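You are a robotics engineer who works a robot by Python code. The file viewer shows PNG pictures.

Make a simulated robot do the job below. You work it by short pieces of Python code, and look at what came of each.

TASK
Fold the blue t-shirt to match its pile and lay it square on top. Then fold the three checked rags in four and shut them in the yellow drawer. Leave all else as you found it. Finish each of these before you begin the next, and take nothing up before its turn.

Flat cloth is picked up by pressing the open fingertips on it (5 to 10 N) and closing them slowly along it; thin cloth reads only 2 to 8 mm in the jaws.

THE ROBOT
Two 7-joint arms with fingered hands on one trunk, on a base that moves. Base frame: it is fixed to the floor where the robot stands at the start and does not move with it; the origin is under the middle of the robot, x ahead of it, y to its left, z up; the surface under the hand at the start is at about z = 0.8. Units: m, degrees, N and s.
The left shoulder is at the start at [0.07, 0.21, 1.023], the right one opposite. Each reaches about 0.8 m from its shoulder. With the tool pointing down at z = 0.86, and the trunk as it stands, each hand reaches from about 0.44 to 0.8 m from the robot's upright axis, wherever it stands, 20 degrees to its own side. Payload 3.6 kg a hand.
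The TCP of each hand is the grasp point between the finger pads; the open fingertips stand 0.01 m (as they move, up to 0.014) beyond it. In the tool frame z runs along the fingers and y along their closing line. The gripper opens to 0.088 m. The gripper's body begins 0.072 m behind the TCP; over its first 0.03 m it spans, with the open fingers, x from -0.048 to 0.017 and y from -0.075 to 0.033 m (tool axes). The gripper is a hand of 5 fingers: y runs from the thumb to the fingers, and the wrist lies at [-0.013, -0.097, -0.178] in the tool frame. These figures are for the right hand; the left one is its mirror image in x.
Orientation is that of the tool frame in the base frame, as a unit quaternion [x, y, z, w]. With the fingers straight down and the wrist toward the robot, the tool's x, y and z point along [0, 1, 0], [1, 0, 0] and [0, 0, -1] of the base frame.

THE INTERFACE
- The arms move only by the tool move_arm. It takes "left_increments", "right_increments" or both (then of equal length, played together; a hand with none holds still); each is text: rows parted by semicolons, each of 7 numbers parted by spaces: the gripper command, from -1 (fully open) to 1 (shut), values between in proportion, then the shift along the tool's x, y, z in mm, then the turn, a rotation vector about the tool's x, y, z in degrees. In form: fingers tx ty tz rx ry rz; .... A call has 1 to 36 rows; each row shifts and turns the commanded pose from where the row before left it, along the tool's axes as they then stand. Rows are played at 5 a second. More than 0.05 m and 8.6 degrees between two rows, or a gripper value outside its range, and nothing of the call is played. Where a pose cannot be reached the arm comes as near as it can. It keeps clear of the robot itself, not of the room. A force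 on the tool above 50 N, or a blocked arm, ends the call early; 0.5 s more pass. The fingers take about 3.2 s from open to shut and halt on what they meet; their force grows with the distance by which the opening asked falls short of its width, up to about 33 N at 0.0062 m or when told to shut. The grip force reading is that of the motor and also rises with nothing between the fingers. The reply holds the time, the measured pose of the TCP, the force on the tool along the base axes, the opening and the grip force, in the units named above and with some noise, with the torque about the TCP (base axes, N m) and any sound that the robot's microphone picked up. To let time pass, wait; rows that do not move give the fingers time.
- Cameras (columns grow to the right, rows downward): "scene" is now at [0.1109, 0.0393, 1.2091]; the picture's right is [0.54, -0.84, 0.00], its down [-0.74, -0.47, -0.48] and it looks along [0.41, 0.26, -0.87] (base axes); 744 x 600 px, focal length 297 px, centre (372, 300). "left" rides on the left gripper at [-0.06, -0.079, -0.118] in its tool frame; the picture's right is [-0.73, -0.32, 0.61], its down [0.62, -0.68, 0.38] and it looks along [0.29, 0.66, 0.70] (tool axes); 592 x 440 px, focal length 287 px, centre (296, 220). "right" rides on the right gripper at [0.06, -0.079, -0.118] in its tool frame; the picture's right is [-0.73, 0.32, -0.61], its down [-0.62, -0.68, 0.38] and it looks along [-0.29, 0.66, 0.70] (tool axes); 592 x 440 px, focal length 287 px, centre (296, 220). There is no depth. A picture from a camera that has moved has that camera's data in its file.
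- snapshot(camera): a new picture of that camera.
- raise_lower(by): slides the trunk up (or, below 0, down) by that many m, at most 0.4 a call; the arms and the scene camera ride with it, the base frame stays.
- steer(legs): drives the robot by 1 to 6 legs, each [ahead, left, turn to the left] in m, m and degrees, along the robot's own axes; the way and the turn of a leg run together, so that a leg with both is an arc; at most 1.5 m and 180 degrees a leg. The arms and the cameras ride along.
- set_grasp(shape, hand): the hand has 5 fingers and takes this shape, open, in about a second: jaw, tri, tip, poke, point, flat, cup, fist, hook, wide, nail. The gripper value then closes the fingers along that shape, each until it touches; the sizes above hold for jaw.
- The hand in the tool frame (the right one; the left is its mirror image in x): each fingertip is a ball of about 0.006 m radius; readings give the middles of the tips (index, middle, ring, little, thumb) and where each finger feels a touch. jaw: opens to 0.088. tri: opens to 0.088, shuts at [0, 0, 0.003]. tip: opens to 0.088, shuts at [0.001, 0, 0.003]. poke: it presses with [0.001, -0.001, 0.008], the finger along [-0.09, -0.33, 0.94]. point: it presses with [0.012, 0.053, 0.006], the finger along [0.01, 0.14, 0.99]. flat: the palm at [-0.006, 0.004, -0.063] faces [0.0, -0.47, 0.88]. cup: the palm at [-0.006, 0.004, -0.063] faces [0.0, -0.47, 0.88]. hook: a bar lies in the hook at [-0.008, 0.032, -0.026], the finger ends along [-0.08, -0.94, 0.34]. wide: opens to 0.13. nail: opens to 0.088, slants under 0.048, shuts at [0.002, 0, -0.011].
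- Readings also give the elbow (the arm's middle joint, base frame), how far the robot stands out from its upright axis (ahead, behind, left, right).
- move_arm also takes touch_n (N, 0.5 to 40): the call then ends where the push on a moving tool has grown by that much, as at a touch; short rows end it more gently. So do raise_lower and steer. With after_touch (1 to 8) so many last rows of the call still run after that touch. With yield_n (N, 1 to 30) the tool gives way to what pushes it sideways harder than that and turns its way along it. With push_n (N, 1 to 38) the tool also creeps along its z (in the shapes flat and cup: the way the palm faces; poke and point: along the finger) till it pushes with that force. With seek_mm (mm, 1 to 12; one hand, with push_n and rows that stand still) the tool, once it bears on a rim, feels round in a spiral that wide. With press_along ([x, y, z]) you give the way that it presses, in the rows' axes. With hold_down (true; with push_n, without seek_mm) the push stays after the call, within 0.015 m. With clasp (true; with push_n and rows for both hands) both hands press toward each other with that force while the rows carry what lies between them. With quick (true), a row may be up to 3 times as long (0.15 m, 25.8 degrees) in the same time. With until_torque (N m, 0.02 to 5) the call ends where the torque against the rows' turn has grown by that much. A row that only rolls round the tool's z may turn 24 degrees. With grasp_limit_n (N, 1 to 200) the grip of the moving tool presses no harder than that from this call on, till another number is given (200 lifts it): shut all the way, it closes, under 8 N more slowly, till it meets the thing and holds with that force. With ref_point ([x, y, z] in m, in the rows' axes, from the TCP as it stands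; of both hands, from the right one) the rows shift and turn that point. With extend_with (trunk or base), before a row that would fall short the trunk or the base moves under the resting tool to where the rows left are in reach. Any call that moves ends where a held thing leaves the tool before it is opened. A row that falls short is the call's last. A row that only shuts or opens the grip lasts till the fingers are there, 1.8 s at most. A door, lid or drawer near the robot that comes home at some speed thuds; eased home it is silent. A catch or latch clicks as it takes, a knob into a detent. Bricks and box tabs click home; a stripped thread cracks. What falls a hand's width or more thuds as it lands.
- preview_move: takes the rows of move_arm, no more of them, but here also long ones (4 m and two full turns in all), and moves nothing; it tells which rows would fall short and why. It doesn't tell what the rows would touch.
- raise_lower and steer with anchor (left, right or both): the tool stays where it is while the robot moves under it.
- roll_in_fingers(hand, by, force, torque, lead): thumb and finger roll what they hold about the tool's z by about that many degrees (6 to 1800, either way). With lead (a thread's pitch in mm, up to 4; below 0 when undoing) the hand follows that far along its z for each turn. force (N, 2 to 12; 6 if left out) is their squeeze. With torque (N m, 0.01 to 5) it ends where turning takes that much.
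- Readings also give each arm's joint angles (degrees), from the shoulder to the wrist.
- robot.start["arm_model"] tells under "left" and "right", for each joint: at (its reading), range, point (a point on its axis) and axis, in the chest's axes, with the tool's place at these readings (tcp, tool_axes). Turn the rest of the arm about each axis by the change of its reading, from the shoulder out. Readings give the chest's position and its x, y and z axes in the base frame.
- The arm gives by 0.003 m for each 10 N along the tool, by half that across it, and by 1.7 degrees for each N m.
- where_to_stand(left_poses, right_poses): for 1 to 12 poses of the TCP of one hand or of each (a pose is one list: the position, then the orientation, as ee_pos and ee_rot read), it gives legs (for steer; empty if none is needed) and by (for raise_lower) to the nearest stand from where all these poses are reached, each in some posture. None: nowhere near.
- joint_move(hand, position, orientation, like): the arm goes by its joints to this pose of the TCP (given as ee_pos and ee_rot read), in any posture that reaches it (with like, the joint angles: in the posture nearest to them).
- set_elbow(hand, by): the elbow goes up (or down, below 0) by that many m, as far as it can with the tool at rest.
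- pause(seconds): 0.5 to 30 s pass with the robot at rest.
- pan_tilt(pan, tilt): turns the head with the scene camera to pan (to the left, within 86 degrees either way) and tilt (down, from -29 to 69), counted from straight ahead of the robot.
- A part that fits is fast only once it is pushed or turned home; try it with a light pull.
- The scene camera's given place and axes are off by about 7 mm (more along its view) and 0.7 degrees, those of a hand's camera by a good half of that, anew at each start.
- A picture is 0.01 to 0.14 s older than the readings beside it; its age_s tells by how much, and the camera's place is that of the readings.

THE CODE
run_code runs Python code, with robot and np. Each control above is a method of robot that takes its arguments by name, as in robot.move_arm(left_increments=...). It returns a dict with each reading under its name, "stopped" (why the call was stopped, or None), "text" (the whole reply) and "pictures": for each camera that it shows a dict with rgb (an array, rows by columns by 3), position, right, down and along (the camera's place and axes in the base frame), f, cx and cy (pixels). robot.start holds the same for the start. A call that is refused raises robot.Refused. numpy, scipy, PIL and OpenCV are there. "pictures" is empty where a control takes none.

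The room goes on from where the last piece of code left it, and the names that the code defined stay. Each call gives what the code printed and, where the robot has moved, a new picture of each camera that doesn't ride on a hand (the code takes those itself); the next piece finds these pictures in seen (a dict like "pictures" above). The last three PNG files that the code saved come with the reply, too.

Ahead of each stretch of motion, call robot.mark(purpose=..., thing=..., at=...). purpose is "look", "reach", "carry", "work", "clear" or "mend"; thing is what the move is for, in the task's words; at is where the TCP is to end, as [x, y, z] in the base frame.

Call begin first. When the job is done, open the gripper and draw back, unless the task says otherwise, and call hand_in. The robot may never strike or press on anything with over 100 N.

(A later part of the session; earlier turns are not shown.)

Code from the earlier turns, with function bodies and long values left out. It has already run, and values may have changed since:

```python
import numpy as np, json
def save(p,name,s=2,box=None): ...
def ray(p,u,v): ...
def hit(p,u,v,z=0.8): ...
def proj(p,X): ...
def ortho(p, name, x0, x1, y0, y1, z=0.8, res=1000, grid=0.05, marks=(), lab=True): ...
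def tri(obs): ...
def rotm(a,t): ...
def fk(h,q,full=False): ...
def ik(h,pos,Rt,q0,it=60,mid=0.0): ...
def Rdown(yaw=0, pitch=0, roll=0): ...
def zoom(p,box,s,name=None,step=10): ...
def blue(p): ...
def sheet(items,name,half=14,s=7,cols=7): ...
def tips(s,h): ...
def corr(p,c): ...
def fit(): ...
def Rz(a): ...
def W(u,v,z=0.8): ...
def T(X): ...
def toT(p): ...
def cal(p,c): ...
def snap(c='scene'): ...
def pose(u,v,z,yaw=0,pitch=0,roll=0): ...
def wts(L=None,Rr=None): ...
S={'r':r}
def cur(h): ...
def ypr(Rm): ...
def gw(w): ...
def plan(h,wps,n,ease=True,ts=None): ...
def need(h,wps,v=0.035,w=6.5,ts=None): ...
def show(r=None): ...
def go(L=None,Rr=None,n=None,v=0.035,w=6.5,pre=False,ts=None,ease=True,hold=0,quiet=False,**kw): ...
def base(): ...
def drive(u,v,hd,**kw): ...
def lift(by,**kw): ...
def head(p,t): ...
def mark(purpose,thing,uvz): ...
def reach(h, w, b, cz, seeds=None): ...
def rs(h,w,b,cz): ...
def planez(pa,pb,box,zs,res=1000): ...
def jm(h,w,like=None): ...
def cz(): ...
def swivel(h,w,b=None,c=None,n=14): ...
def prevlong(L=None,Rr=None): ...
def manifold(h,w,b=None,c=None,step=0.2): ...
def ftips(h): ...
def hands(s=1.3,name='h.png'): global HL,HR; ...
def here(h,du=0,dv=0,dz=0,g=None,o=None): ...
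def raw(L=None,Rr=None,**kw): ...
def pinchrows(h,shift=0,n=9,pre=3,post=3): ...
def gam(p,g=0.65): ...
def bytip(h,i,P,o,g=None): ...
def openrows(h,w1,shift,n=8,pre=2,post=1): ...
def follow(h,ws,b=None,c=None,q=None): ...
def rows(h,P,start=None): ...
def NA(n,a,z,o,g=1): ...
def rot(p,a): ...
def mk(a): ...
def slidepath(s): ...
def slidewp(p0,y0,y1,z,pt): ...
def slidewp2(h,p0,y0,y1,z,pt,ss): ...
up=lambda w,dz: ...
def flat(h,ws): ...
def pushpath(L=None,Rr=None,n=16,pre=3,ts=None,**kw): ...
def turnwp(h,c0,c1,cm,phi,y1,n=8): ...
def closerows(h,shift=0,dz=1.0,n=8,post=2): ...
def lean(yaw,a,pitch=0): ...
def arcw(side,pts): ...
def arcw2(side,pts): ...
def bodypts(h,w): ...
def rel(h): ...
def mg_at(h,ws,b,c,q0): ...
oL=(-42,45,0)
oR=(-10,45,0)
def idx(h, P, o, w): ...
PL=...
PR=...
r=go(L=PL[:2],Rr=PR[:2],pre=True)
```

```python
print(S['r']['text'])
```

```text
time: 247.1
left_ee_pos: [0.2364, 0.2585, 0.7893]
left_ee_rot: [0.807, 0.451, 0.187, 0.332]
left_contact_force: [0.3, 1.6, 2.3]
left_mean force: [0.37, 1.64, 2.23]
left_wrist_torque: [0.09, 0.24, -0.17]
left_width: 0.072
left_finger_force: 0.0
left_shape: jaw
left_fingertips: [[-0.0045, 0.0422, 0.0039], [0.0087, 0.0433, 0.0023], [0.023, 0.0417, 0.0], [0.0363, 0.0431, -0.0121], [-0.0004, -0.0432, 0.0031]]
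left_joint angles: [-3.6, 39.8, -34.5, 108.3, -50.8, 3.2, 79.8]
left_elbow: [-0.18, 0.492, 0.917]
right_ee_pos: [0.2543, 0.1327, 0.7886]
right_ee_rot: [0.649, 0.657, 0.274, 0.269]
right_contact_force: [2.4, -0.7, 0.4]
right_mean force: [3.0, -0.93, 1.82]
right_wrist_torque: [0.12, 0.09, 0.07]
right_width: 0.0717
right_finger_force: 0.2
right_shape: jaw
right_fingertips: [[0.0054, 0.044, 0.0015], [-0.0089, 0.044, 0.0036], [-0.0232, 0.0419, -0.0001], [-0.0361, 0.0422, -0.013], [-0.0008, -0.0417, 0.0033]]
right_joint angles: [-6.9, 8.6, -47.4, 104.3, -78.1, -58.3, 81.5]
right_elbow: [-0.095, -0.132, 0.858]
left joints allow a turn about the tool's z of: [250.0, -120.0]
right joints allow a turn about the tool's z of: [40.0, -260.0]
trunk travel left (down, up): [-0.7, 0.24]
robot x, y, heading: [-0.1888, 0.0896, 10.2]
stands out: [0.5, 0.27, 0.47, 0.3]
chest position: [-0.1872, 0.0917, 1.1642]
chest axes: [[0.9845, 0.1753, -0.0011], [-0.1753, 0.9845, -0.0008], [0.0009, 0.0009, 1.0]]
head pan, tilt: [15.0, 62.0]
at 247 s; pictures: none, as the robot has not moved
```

```python
def mf(h): 
    r=S['r']; return np.round(T(np.array(r.get(h+'_mean force',r[h+'_contact_force']))),2)
go(L=[here('left',dz=-0.002),here('left',du=-0.024,dz=-0.002,g=gw(0.066))],Rr=[here('right',dz=-0.0015),here('right',du=-0.029,dz=-0.0015,g=gw(0.066))],n=10,ts=[0.25,1.0],hold=3)
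print(mf('left'),mf('right'))
print(np.round(ftips('left'),4)); print(np.round(ftips('right'),4))
p=snap('scene'); hands()
ortho(p,'o.png',0.18,0.52,-0.03,0.31,0.825,res=2500,grid=0.02)
```

```text
t 250.3 stopped None {}
  left [0.2559 0.2103 0.7881] [-42.3  44.9   0.2] F [1.5 0.8 4.8] w 0.0666 gf 0.2 q [-9.4, 39.2, -31.5, 111.4, -51.3, 3.7, 77.4] elb [-0.11  0.52  0.92]
  right [0.2441 0.0838 0.7878] [-9.9 45.3  0.2] F [ 2.7 -0.8  2. ] w 0.0657 gf 0.1 q [-11.0, 10.0, -49.2, 107.2, -81.5, -59.9, 82.8] elb [-0.14 -0.12  0.86]
[1.27 1.19 4.59] [ 2.65 -1.02  1.71]
[[0.2742 0.1864 0.8143]
 [0.2837 0.1967 0.8138]
 [0.2929 0.208  0.8166]
 [0.2937 0.2228 0.8227]
 [0.2354 0.2278 0.7584]]
[[0.2756 0.0834 0.8128]
 [0.2714 0.0699 0.8122]
 [0.2672 0.0563 0.8156]
 [0.258  0.0449 0.8238]
 [0.2185 0.0888 0.7583]]
at 251 s; pictures: scene, h.png, o.png
```

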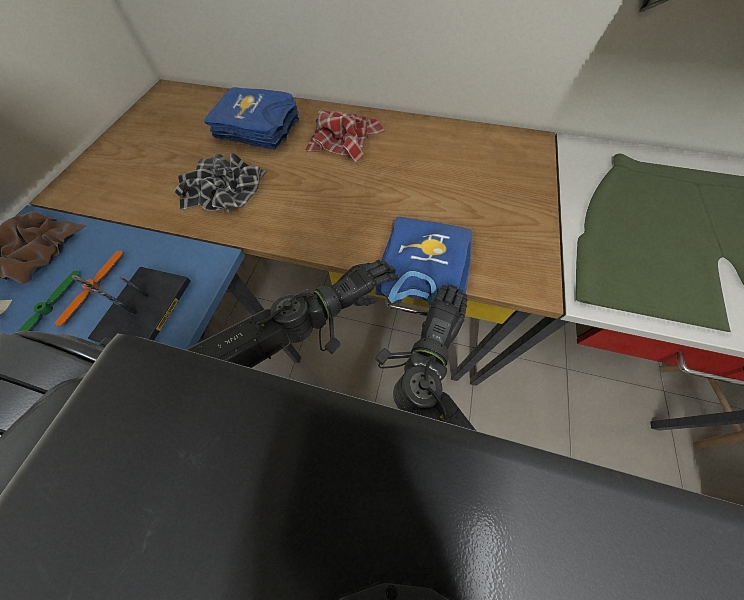

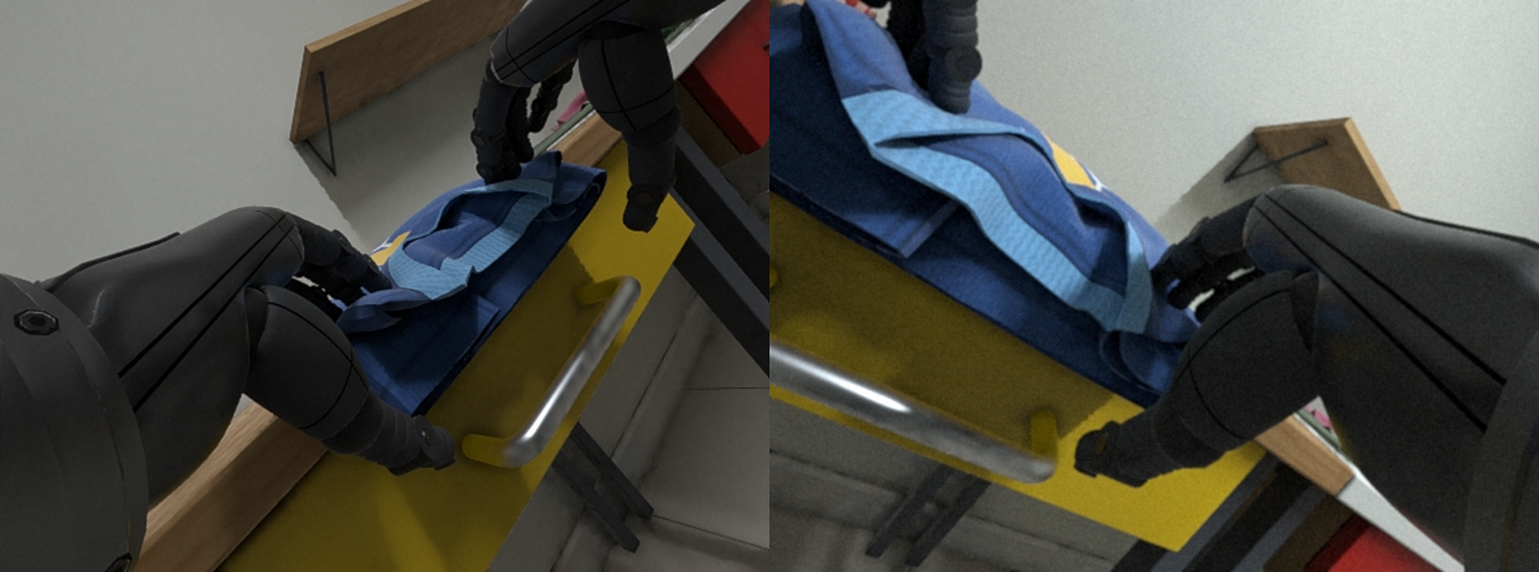

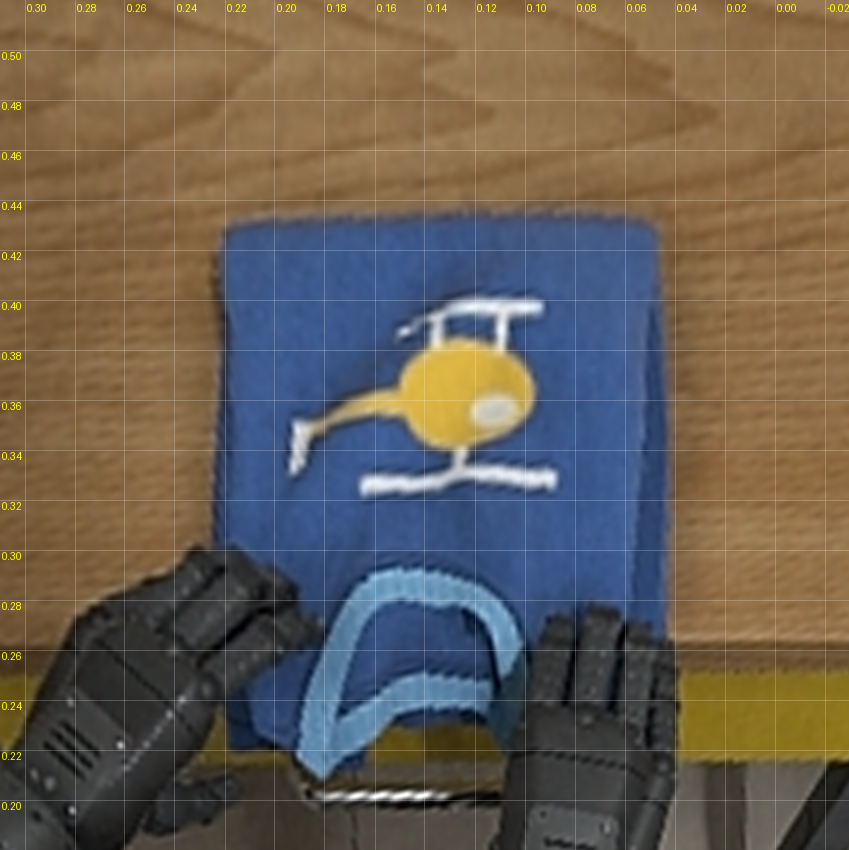

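```python
zoom(gam(HL),(240,100,530,380),3.5,'a.png',20)
zoom(gam(HR),(0,0,350,390),2.7,'b.png',20)
zoom(p,(350,240,490,330),7,'s.png')
```

```text
at 251 s; pictures: a.png, b.png, s.png
```

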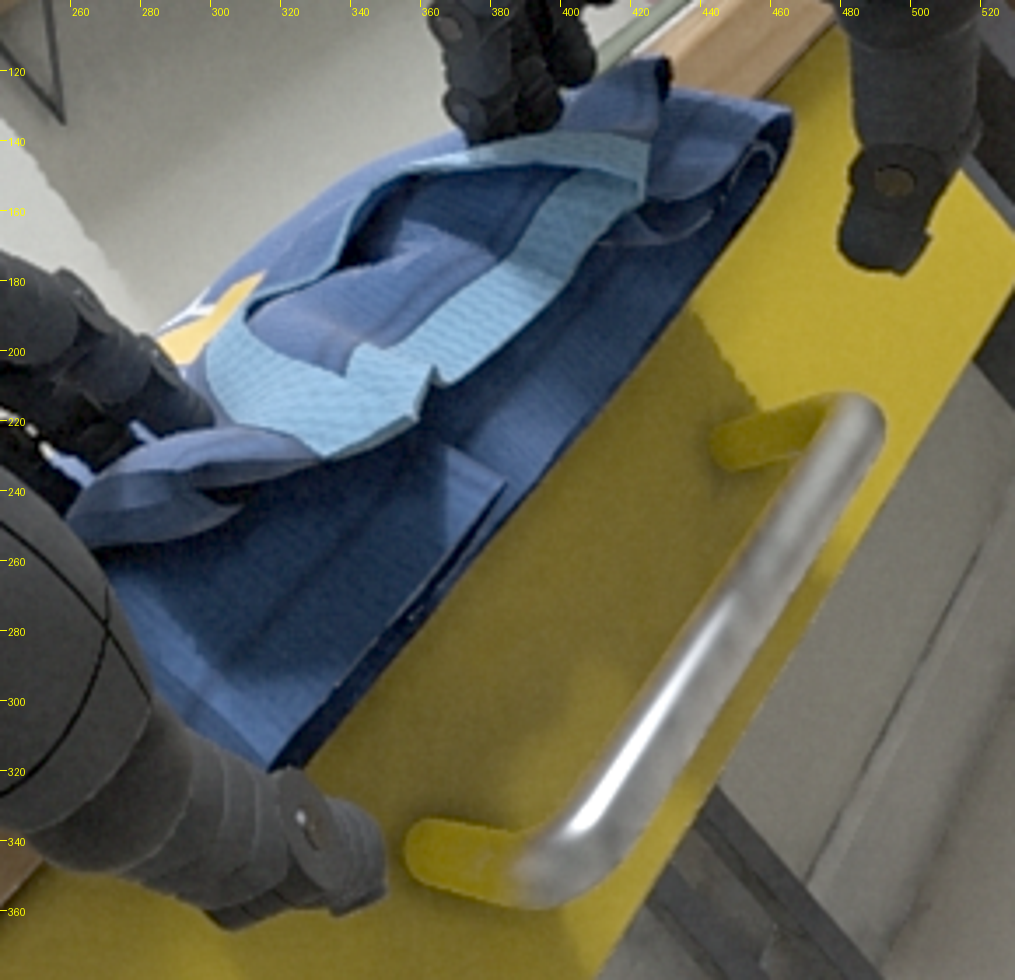

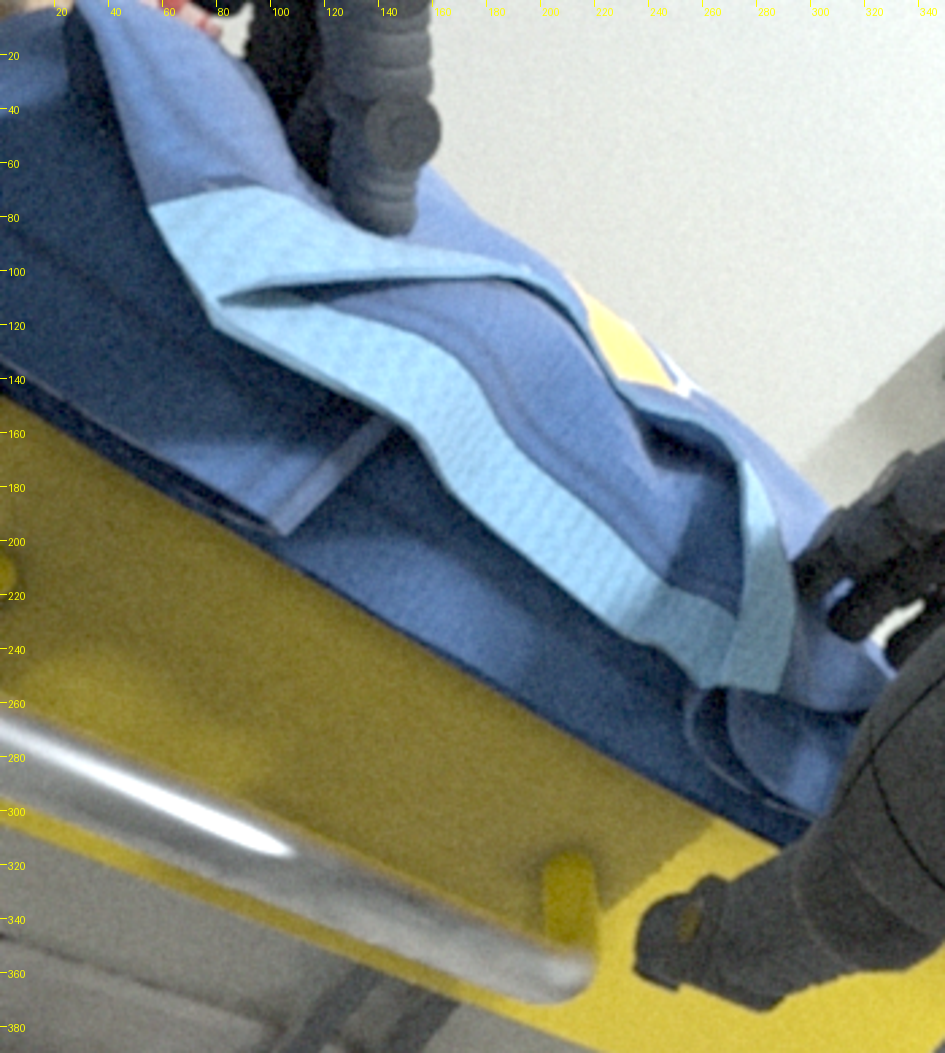

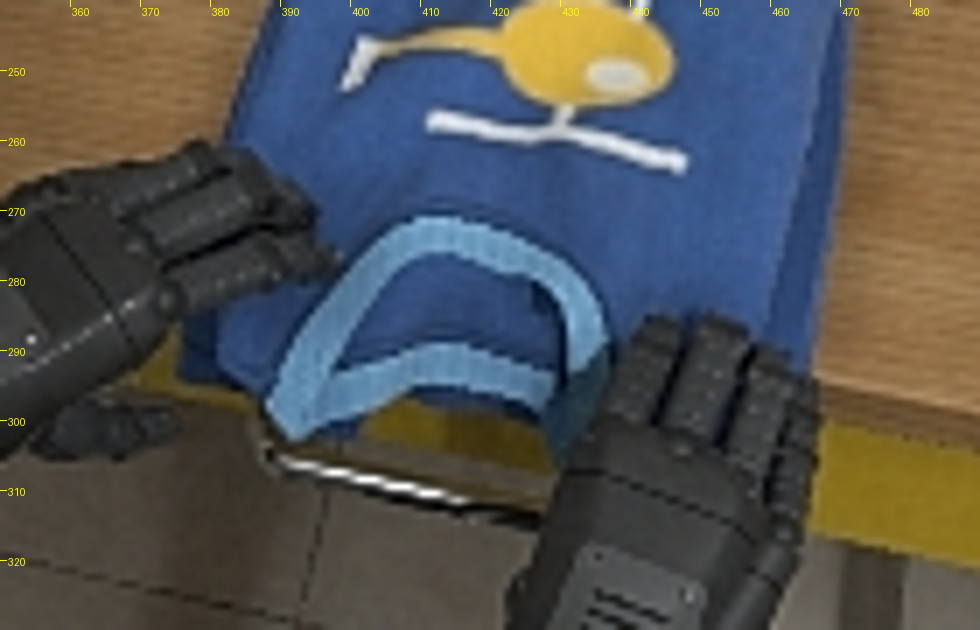

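```python
for nm,ob in {'L flap inner corner':[(HL,384,238),(HR,105,198)],'L hem corner':[(HL,317,320),(p,376,294)],'L collar a':[(HL,332,230),(HR,55,77),(p,388,298)],'L collar b':[(HL,358,219),(HR,80,120),(p,391.5,303)],
 'R collar':[(HL,424,157),(HR,263,255)],'R collar out':[(HL,425,139),(HR,288,256)],'R flap inner':[(HL,421,160),(HR,253,265)],
 'handle L post':[(HL,357,342),(HR,-8,212)],'handle R post':[(HL,446,227),(HR,211,319)]}.items():
    X,e=tri(ob); print(nm,np.round(X,3),e)
# hem line from plane intersection
def plane(pp,a,b):
    n=np.cross(ray(pp,*a),ray(pp,*b)); n/=np.linalg.norm(n); return n,n@np.array(pp['position'])
n1,d1=plane(HL,(330,318),(440,184)); n2,d2=plane(HR,(0,145),(288,312))
for v in (0.05,0.08,0.13,0.19,0.22):
    A=np.array([[n1[0],n1[2]],[n2[0],n2[2]]]); print(v,np.round(np.linalg.solve(A,[d1-n1[1]*v,d2-n2[1]*v]),3),round(np.linalg.cond(A)))
for u in (0.24,0.25,0.26,0.27):
    print('hem z at u',u,[round((d1-n1[0]*u-n1[1]*v)/n1[2],3) for v in (0.08,0.2)])
for nm,(a,b) in {'R hem corner':(466,133),'R shoulder':(430,117)}.items():
    print(nm,[np.round(np.array(HL['position'])+ray(HL,a,b)*(v-HL['position'][1])/ray(HL,a,b)[1],3) for v in (0.042,0.06)])
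```

```text
L flap inner corner [0.238 0.168 0.771] [array([2.9, 2.2]), array([ 3.4, -4.2])]
L hem corner [0.25  0.224 0.767] [array([-0.8,  0.4]), array([0.2, 0.1])]
L collar a [0.23  0.195 0.797] [array([-0.4,  2.7]), array([12.6,  2.9]), array([-0.8,  0.5])]
L collar b [0.223 0.184 0.792] [array([0.3, 3.4]), array([ 7.2, -2.6]), array([-0.1,  0.5])]
R collar [0.239 0.102 0.787] [array([1.5, 1.2]), array([ 1.5, -2.1])]
R collar out [0.237 0.092 0.795] [array([2.1, 1.8]), array([ 2.1, -3. ])]
R flap inner [0.24  0.103 0.784] [array([6.1, 3.8]), array([ 4.7, -8.5])]
handle L post [0.288 0.202 0.721] [array([4.6, 3.4]), array([ 5.5, -6.2])]
handle R post [0.287 0.076 0.722] [array([2.1, 1.1]), array([ 1.3, -2.6])]
0.05 [0.535 0.659] 1681
0.08 [0.761 0.573] 1681
0.13 [1.137 0.431] 1681
0.19 [1.589 0.26 ] 1681
0.22 [1.815 0.175] 1681
hem z at u 0.24 [np.float64(0.769), np.float64(0.767)]
hem z at u 0.25 [np.float64(0.765), np.float64(0.763)]
hem z at u 0.26 [np.float64(0.761), np.float64(0.759)]
hem z at u 0.27 [np.float64(0.758), np.float64(0.756)]
R hem corner [array([0.246, 0.042, 0.777]), array([0.235, 0.06 , 0.78 ])]
R shoulder [array([0.26 , 0.042, 0.803]), array([0.248, 0.06 , 0.804])]
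at 251 s; pictures: none, as the robot has not moved
```

```python
def thm(h,P,o,w):
    loc=np.array([0,-(w/2+0.0062),0.003]); return (*(np.array(P)-Rdown(*o)@loc),*o,gw(w))
def tipsat(h,w,wd):
    sg=1 if h=='right' else -1; Rm=Rdown(*w[3:6]); p=np.array(w[:3])
    return 'idx',np.round(p+Rm@[sg*0.005,wd/2+0.0058,0.003],3),'ring',np.round(p+Rm@[-sg*0.023,wd/2+0.0058,0.0],3),'thumb',np.round(p+Rm@[0,-wd/2-0.0062,0.003],3)
SL=[(idx('left',(0.274,0.186,0.817),(-42,62,0),0.06),0.06),(thm('left',(0.263,0.202,0.749),(-42,80,0),0.06),0.06),(thm('left',(0.261,0.195,0.775),(-42,80,0),0.036),0.036),(thm('left',(0.258,0.191,0.799),(-42,78,0),0.01),0.01)]
SR=[(idx('right',(0.275,0.083,0.817),(-10,62,0),0.06),0.06),(thm('right',(0.263,0.081,0.749),(-10,80,0),0.06),0.06),(thm('right',(0.261,0.081,0.775),(-10,80,0),0.036),0.036),(thm('right',(0.259,0.081,0.799),(-10,78,0),0.01),0.01)]
for h,SS in (('left',SL),('right',SR)):
    for w,wd in SS: print(tipsat(h,w,wd))
    print(bodypts(h,SS[1][0]))
    for c in (1.164,1.05):
        follow(h,[s[0] for s in SS],c=c)
go(L=[s[0] for s in SL],Rr=[s[0] for s in SR],pre=True)
```

```text
('idx', array([0.274, 0.186, 0.817]), 'ring', array([0.291, 0.208, 0.818]), 'thumb', array([0.253, 0.212, 0.753]))
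('idx', array([0.269, 0.19 , 0.82 ]), 'ring', array([0.285, 0.213, 0.82 ]), 'thumb', array([0.263, 0.202, 0.749]))
('idx', array([0.264, 0.186, 0.822]), 'ring', array([0.28 , 0.208, 0.823]), 'thumb', array([0.261, 0.195, 0.775]))
('idx', array([0.258, 0.184, 0.821]), 'ring', array([0.275, 0.207, 0.821]), 'thumb', array([0.258, 0.191, 0.799]))
{'cam': [0.129, 0.242, 0.728], 'wrist': [0.131, 0.338, 0.721], 'b0': [0.226, 0.3, 0.726], 'b1': [0.24, 0.288, 0.832], 'b2': [0.182, 0.252, 0.726], 'b3': [0.196, 0.239, 0.832], 'thumb_open': [0.262, 0.203, 0.755], 'index': [0.267, 0.192, 0.804], 'little': [0.283, 0.232, 0.807]}
   left [0.263, 0.202, 0.787, -42.0, 62.0, 0.0] [-16  17 -13  97 -41  34  53] err 0.000 mg 39 elb [-0.15  0.41  0.87] wr [0.12 0.35 0.78]
   left [0.265, 0.2, 0.785, -42.0, 80.0, 0.0] [ -8  15 -18  78 -15  57  29] err 0.000 mg 24 elb [-0.12  0.4   0.87] wr [0.13 0.34 0.72]
   left [0.262, 0.194, 0.799, -42.0, 80.0, 0.0] [ -9  19 -24  83  -8  53  24] err 0.000 mg 28 elb [-0.12  0.42  0.87] wr [0.13 0.33 0.73]
   left [0.258, 0.191, 0.811, -42.0, 78.0, 0.0] [-10  23 -27  89  -3  47  21] err 0.000 mg 33 elb [-0.12  0.44  0.88] wr [0.12 0.33 0.75]
   left [0.263, 0.202, 0.787, -42.0, 62.0, 0.0] [-14  32 -18 121 -45  12  71] err 0.000 mg 23 elb [-0.14  0.49  0.79] wr [0.12 0.35 0.78]
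   left [0.265, 0.2, 0.785, -42.0, 80.0, 0.0] [-16  15 -11 107 -29  39  47] err 0.000 mg 37 elb [-0.15  0.41  0.76] wr [0.13 0.34 0.72]
   left [0.262, 0.194, 0.799, -42.0, 80.0, 0.0] [-15  19 -14 110 -24  34  43] err 0.000 mg 33 elb [-0.15  0.42  0.76] wr [0.13 0.33 0.73]
   left [0.258, 0.191, 0.811, -42.0, 78.0, 0.0] [-16  22 -16 115 -20  28  41] err 0.000 mg 29 elb [-0.15  0.44  0.77] wr [0.12 0.33 0.75]
('idx', array([0.276, 0.083, 0.817]), 'ring', array([0.268, 0.056, 0.818]), 'thumb', array([0.241, 0.084, 0.753]))
('idx', array([0.276, 0.084, 0.82 ]), 'ring', array([0.268, 0.057, 0.82 ]), 'thumb', array([0.263, 0.081, 0.749]))
('idx', array([0.27 , 0.084, 0.822]), 'ring', array([0.262, 0.057, 0.823]), 'thumb', array([0.261, 0.081, 0.775]))
('idx', array([0.264, 0.085, 0.821]), 'ring', array([0.257, 0.058, 0.821]), 'thumb', array([0.259, 0.081, 0.799]))
{'cam': [0.149, 0.162, 0.728], 'wrist': [0.075, 0.101, 0.721], 'b0': [0.163, 0.05, 0.726], 'b1': [0.181, 0.047, 0.832], 'b2': [0.174, 0.114, 0.726], 'b3': [0.192, 0.111, 0.832], 'thumb_open': [0.262, 0.081, 0.755], 'index': [0.273, 0.084, 0.804], 'little': [0.252, 0.046, 0.807]}
   right [0.256, 0.081, 0.787, -10.0, 62.0, 0.0] [  -9    8  -49   93 -107  -61  105] err 0.000 mg 19 elb [-0.13 -0.11  0.86] wr [0.05 0.1  0.78]
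   right [0.266, 0.08, 0.785, -10.0, 80.0, 0.0] [  -2    5  -51   73 -125  -76  124] err 0.000 mg 5 elb [-0.09 -0.1   0.86] wr [0.08 0.1  0.72]
   right [0.262, 0.081, 0.799, -10.0, 80.0, 0.0] [  -3    7  -51   78 -125  -74  121] err 0.000 mg 6 elb [-0.1  -0.1   0.86] wr [0.07 0.1  0.73]
   right [0.258, 0.081, 0.811, -10.0, 78.0, 0.0] [  -5    8  -51   84 -122  -71  117] err 0.000 mg 9 elb [-0.11 -0.11  0.86] wr [0.07 0.1  0.75]
   right [0.256, 0.081, 0.787, -10.0, 62.0, 0.0] [-12   7 -47 117 -95 -55  80] err 0.000 mg 25 elb [-0.14 -0.11  0.75] wr [0.05 0.1  0.78]
   right [0.266, 0.08, 0.785, -10.0, 80.0, 0.0] [  -5   11  -51  102 -116  -64  103] err 0.000 mg 16 elb [-0.11 -0.12  0.74] wr [0.08 0.1  0.72]
   right [0.262, 0.081, 0.799, -10.0, 80.0, 0.0] [  -5   11  -51  106 -116  -63  100] err 0.000 mg 18 elb [-0.11 -0.13  0.74] wr [0.07 0.1  0.73]
   right [0.258, 0.081, 0.811, -10.0, 78.0, 0.0] [  -7   11  -51  110 -113  -61   96] err 0.000 mg 20 elb [-0.12 -0.13  0.74] wr [0.07 0.1  0.75]
13 rows: every row is in reach
left fingertips at the last pose, as now bent (base frame): [[0.225, 0.225, 0.848], [0.232, 0.237, 0.848], [0.237, 0.251, 0.85], [0.235, 0.268, 0.85], [0.214, 0.238, 0.771]]
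right fingertips at the last pose, as now bent (base frame): [[0.252, 0.132, 0.847], [0.252, 0.118, 0.847], [0.248, 0.104, 0.848], [0.237, 0.091, 0.851], [0.234, 0.127, 0.771]]
at 254 s; pictures: scene
```

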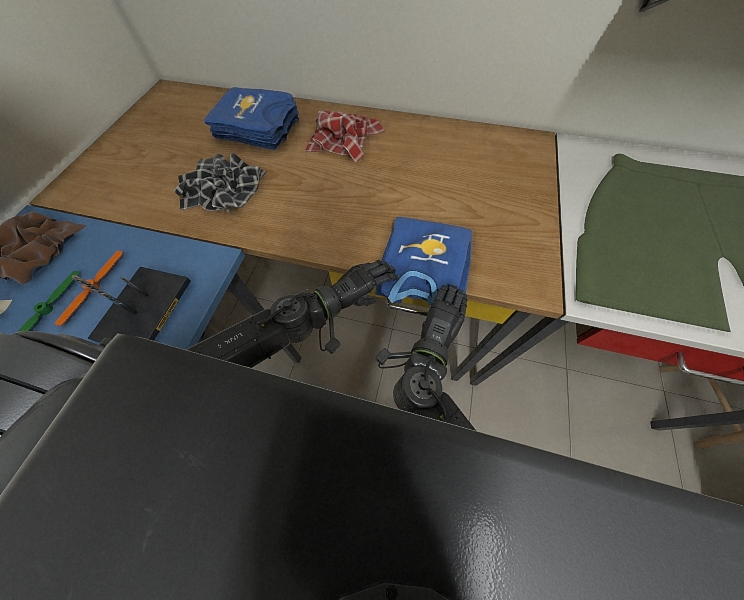

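```python
mark('reach','blue t-shirt',SL[1][0][:3])
go(L=[idx('left',(0.274,0.186,0.817),(-42,62,0),0.063),thm('left',(0.263,0.202,0.747),(-42,80,0),0.062)],Rr=[idx('right',(0.275,0.083,0.816),(-10,62,0),0.063),thm('right',(0.263,0.081,0.747),(-10,80,0),0.062)],w=4,hold=2)
print(mf('left'),mf('right'))
print(np.round(ftips('left'),4)); print(np.round(ftips('right'),4))
p=snap('scene'); hands()
```

```text
t 257.1 stopped None {}
  left [0.2658 0.1993 0.7853] [-42.6  80.    0.7] F [0.2 2.3 3.3] w 0.0633 gf 0.1 q [-10.6, 8.5, -9.8, 79.2, -27.5, 59.0, 35.6] elb [-0.12  0.37  0.86]
  right [0.2671 0.0795 0.7837] [-11.1  79.9   0.8] F [ 3.3 -1.2 -1.4] w 0.0624 gf 0.0 q [-1.2, 6.3, -52.4, 73.6, -123.5, -77.1, 123.7] elb [-0.09 -0.1   0.86]
[0.03 2.45 3.1 ] [ 3.5  -1.52 -1.24]
[[0.2696 0.1891 0.8215]
 [0.2789 0.1995 0.8209]
 [0.2855 0.2124 0.8232]
 [0.2855 0.2292 0.825 ]
 [0.2637 0.2019 0.7471]]
[[0.2781 0.0823 0.8193]
 [0.2762 0.0694 0.8196]
 [0.2695 0.0547 0.8202]
 [0.2551 0.0447 0.8242]
 [0.2631 0.0807 0.7462]]
at 257 s; pictures: scene, h.png
```

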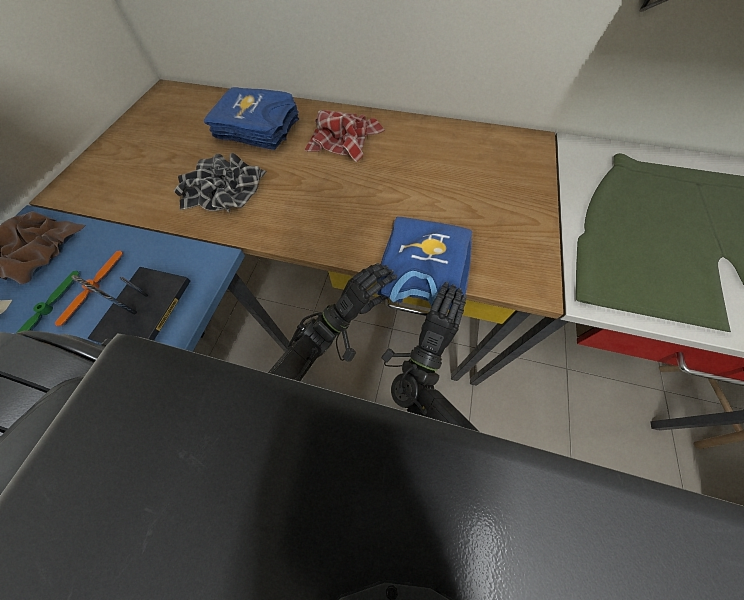

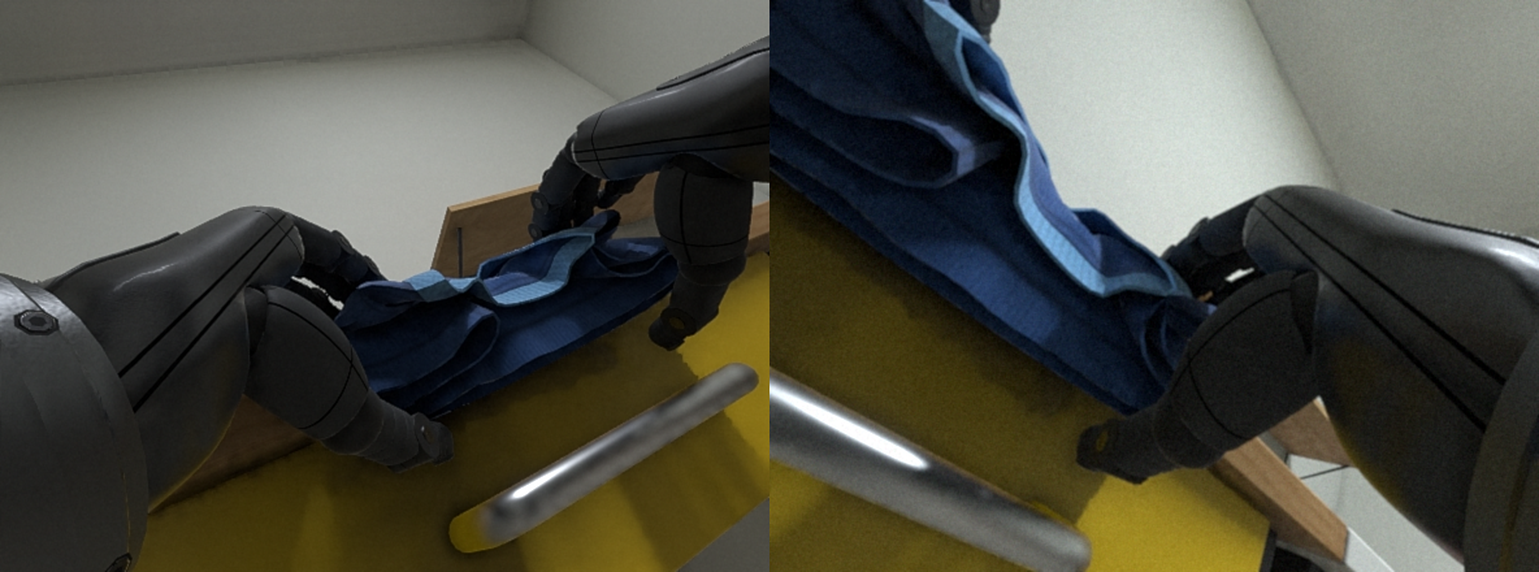

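```python
zoom(gam(HL,0.5),(240,140,560,380),3.3,'a.png',20)
zoom(gam(HR,0.5),(0,60,360,390),2.9,'b.png',20)
```

```text
at 257 s; pictures: a.png, b.png
```

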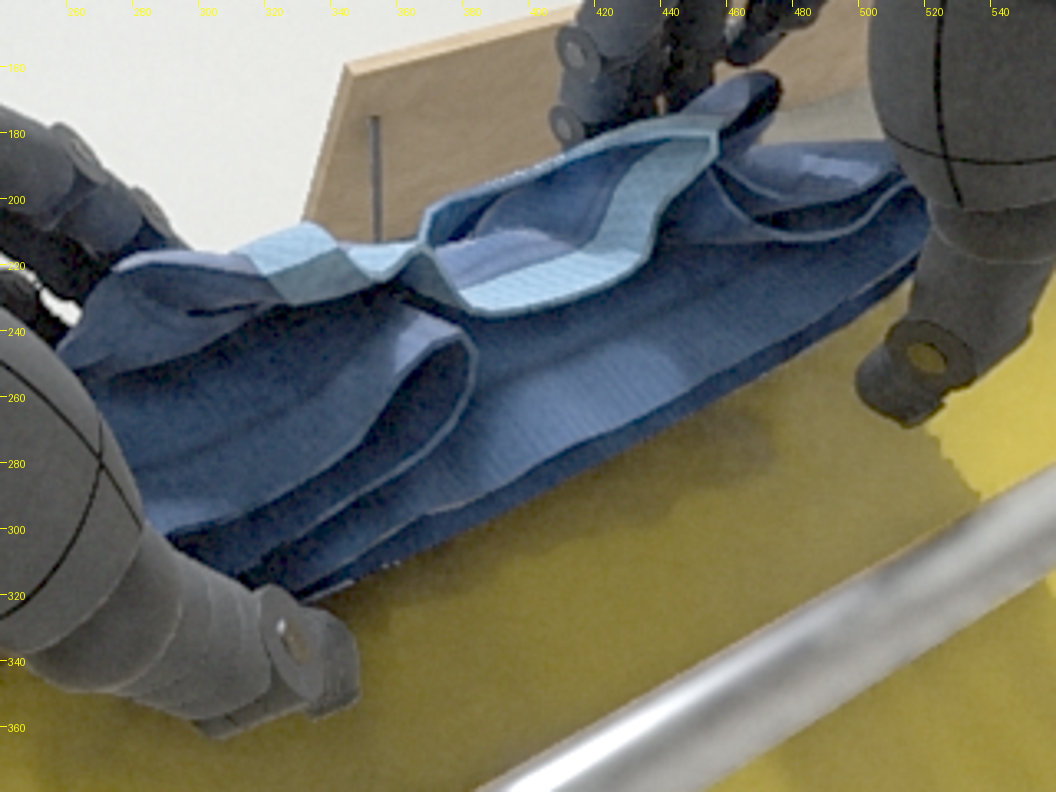

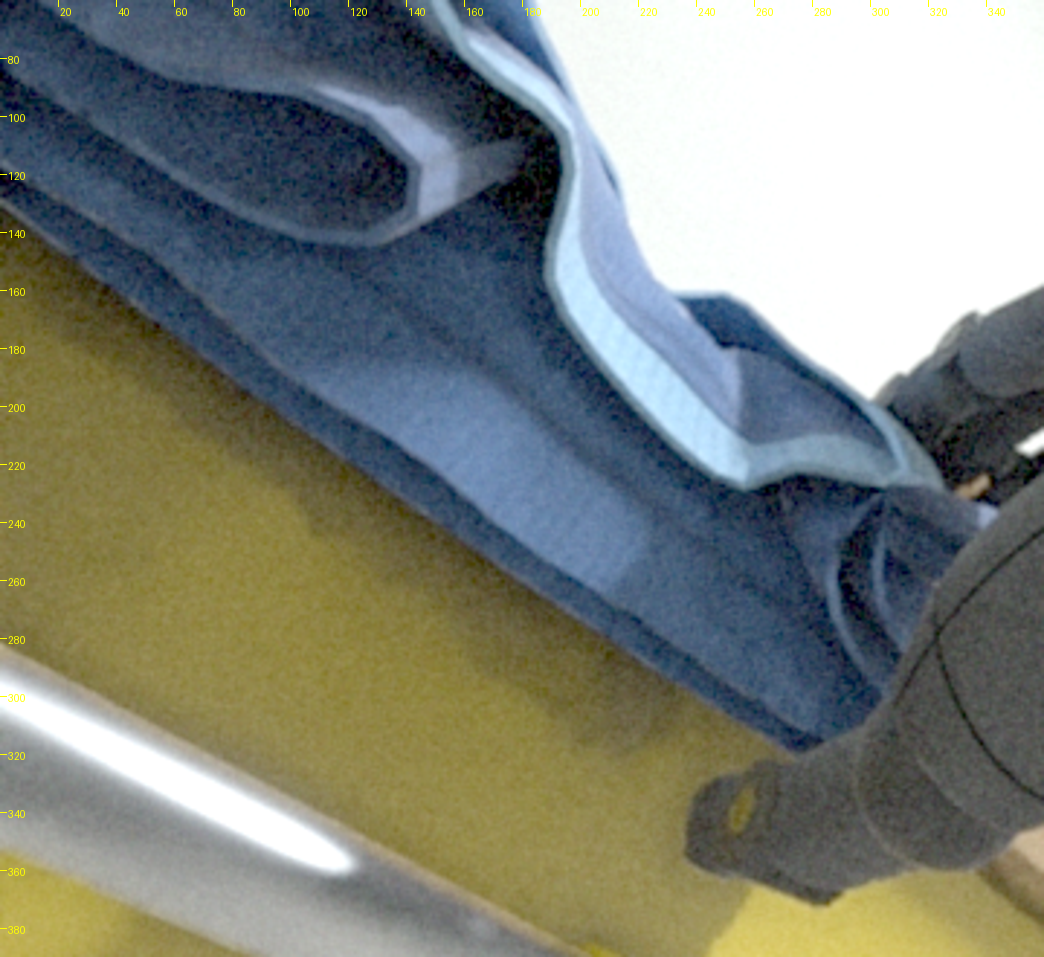

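```python
n3,d3=plane(HL,(335,322),(500,230)); n4,d4=plane(HR,(0,131),(272,318))
for v in (0.06,0.08,0.13,0.19,0.21):
    A=np.array([[n[0],n[2]] for n in (n1,n2,n3,n4)]); bb=np.array([d-n[1]*v for n,d in ((n1,d1),(n2,d2),(n3,d3),(n4,d4))])
    x=np.linalg.lstsq(A,bb,rcond=None)[0]; print(v,np.round(x,4),np.round(A@x-bb,4))
# table's lower edge and top edge from left camera
for uv in [(150,385),(235,342)]:
    d=ray(HL,*uv); o=np.array(HL['position']); print(np.round(o+d*(0.275-o[0])/d[0],3))
```

```text
0.06 [0.263  0.7605] [ 0.     -0.0004  0.004  -0.0037]
0.08 [0.2644 0.7596] [ 0.0001 -0.0005  0.0037 -0.0034]
0.13 [0.2676 0.7573] [ 0.0004 -0.0007  0.003  -0.0028]
0.19 [0.2716 0.7545] [ 0.0007 -0.0009  0.0021 -0.002 ]
0.21 [0.2729 0.7536] [ 0.0008 -0.001   0.0019 -0.0017]
[0.275 0.283 0.765]
[0.275 0.244 0.768]
at 257 s; pictures: none, as the robot has not moved
```

```python
go(L=[thm('left',(0.270,0.214,0.745),(-42,81,0),0.066),thm('left',(0.268,0.214,0.753),(-42,81,0),0.064)],Rr=[thm('right',(0.270,0.056,0.746),(-6,81,0),0.066),thm('right',(0.268,0.053,0.755),(-6,81,0),0.064)],n=7,ts=[0.65,1.0],hold=2)
print(mf('left'),mf('right'))
print(np.round(ftips('left'),4)); print(np.round(ftips('right'),4))
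p=snap('scene'); hands()
zoom(gam(HL,0.5),(200,140,592,380),2.8,'a.png',20)
zoom(gam(HR,0.5),(0,60,400,390),2.6,'b.png',20)
```

```text
t 259.6 stopped None {}
  left [0.27   0.2119 0.7922] [-42.   81.1  -0.1] F [0.4 2.2 2.8] w 0.0645 gf 0.0 q [-9.7, 12.3, -12.5, 79.4, -21.6, 58.7, 33.8] elb [-0.12  0.39  0.86]
  right [0.271  0.0528 0.7929] [-6.3 80.7  0.1] F [ 3.5 -0.9 -1.6] w 0.0627 gf 0.0 q [-2.4, 12.8, -50.9, 79.9, -123.9, -72.5, 126.9] elb [-0.1  -0.13  0.86]
[0.37 2.33 3.  ] [ 3.43 -0.87 -1.32]
[[0.2727 0.202  0.8294]
 [0.2829 0.2122 0.8292]
 [0.2893 0.2254 0.8301]
 [0.29   0.242  0.8315]
 [0.2673 0.2137 0.7533]]
[[0.2806 0.0567 0.8292]
 [0.2789 0.0431 0.8297]
 [0.2756 0.0296 0.8296]
 [0.261  0.0174 0.8334]
 [0.2668 0.0531 0.7546]]
at 260 s; pictures: scene, h.png, a.png, b.png
```

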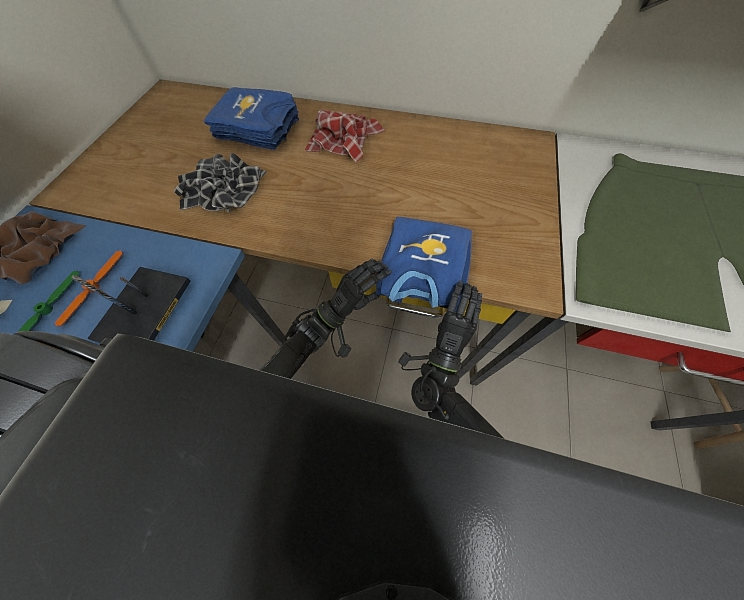

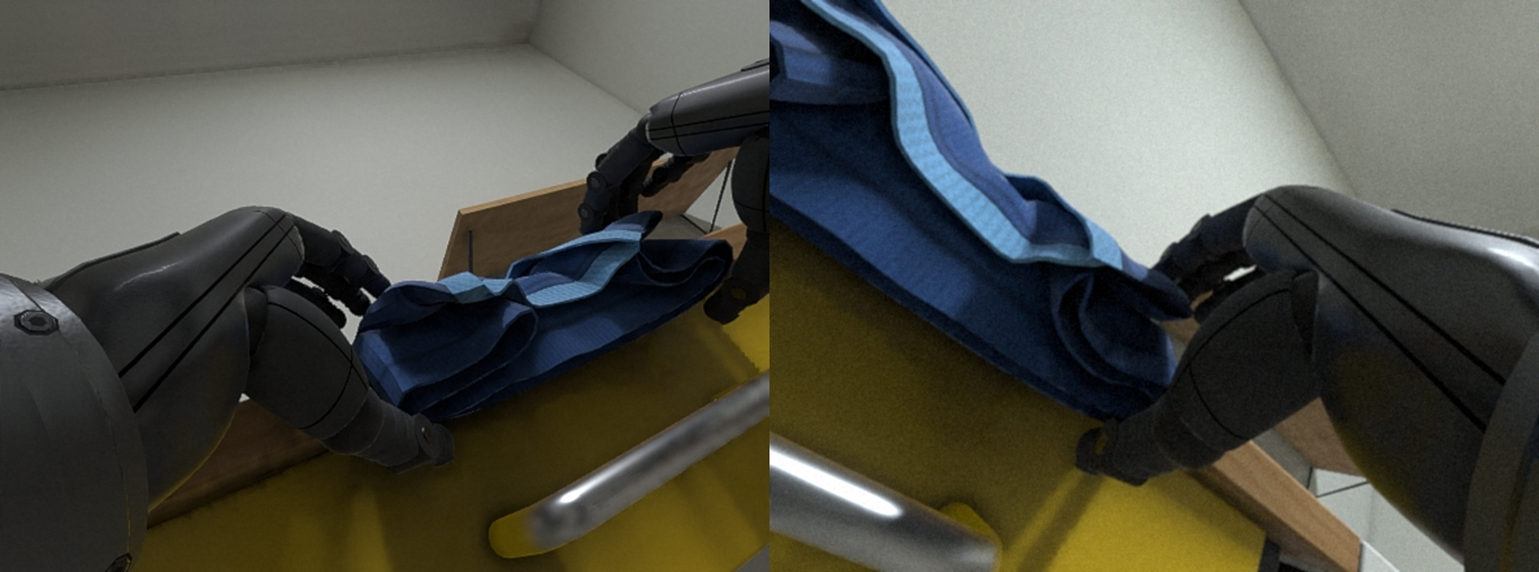

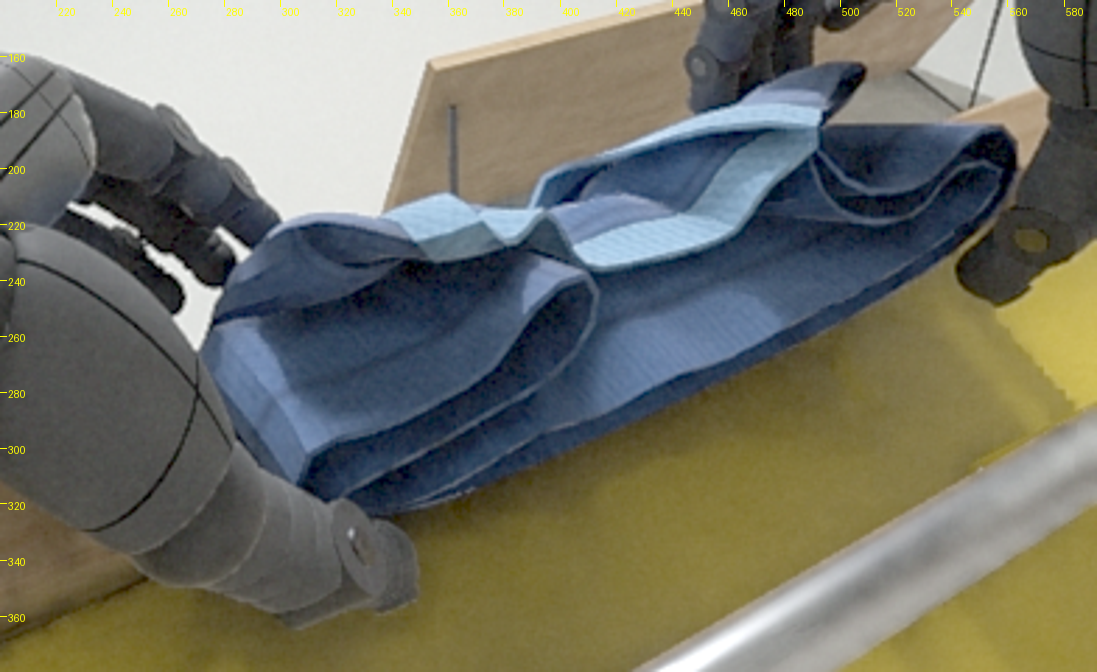

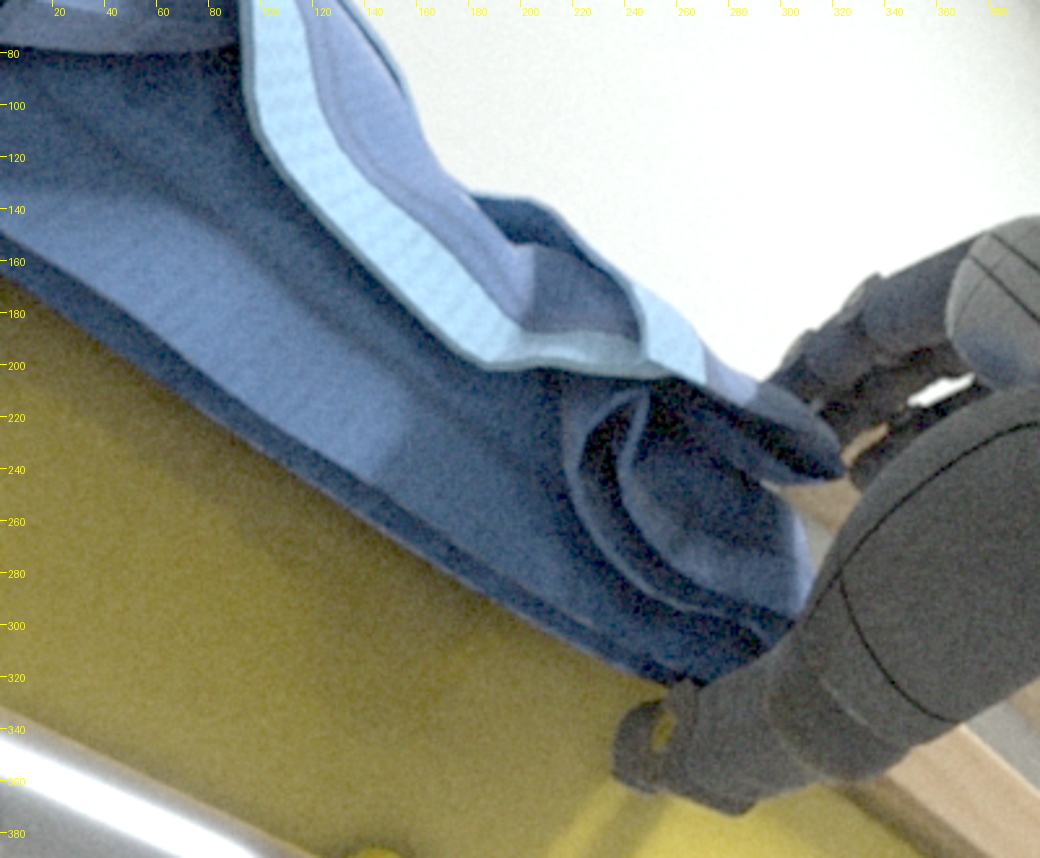

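```python
mark('work','blue t-shirt',(0.255,0.2,0.81))
go(L=[thm('left',(0.262,0.213,0.767),(-42,83,0),0.058),thm('left',(0.252,0.211,0.782),(-42,85,0),0.045)],Rr=[thm('right',(0.262,0.054,0.768),(-6,83,0),0.058),thm('right',(0.253,0.056,0.784),(-6,85,0),0.045)],n=10,hold=2)
print(mf('left'),mf('right'))
print(np.round(ftips('left'),4)); print(np.round(ftips('right'),4))
p=snap('scene'); hands()
zoom(gam(HL,0.5),(200,140,592,380),2.8,'a.png',20)
zoom(gam(HR,0.5),(0,60,400,390),2.6,'b.png',20)
```

```text
t 262.2 stopped None {}
  left [0.2522 0.2115 0.8122] [-40.1  85.   -1.8] F [0.  2.7 3. ] w 0.0456 gf 0.0 q [-12.9, 11.9, -11.7, 83.8, -20.3, 60.7, 33.0] elb [-0.14  0.39  0.86]
  right [0.2522 0.0561 0.8126] [-6.3 85.1  0.2] F [ 3.4 -1.9 -1.4] w 0.0447 gf 0.0 q [-4.8, 13.1, -50.4, 82.9, -128.8, -74.6, 126.7] elb [-0.11 -0.13  0.86]
[-0.01  2.78  2.9 ] [ 3.64 -1.8  -1.36]
[[0.2527 0.2038 0.8404]
 [0.2625 0.2146 0.8408]
 [0.2687 0.2261 0.841 ]
 [0.2707 0.2434 0.8434]
 [0.2522 0.2109 0.7834]]
[[0.2576 0.0606 0.8396]
 [0.2575 0.0469 0.8414]
 [0.2521 0.033  0.8417]
 [0.2416 0.0218 0.8439]
 [0.2512 0.0555 0.7833]]
at 262 s; pictures: scene, h.png, a.png, b.png
```

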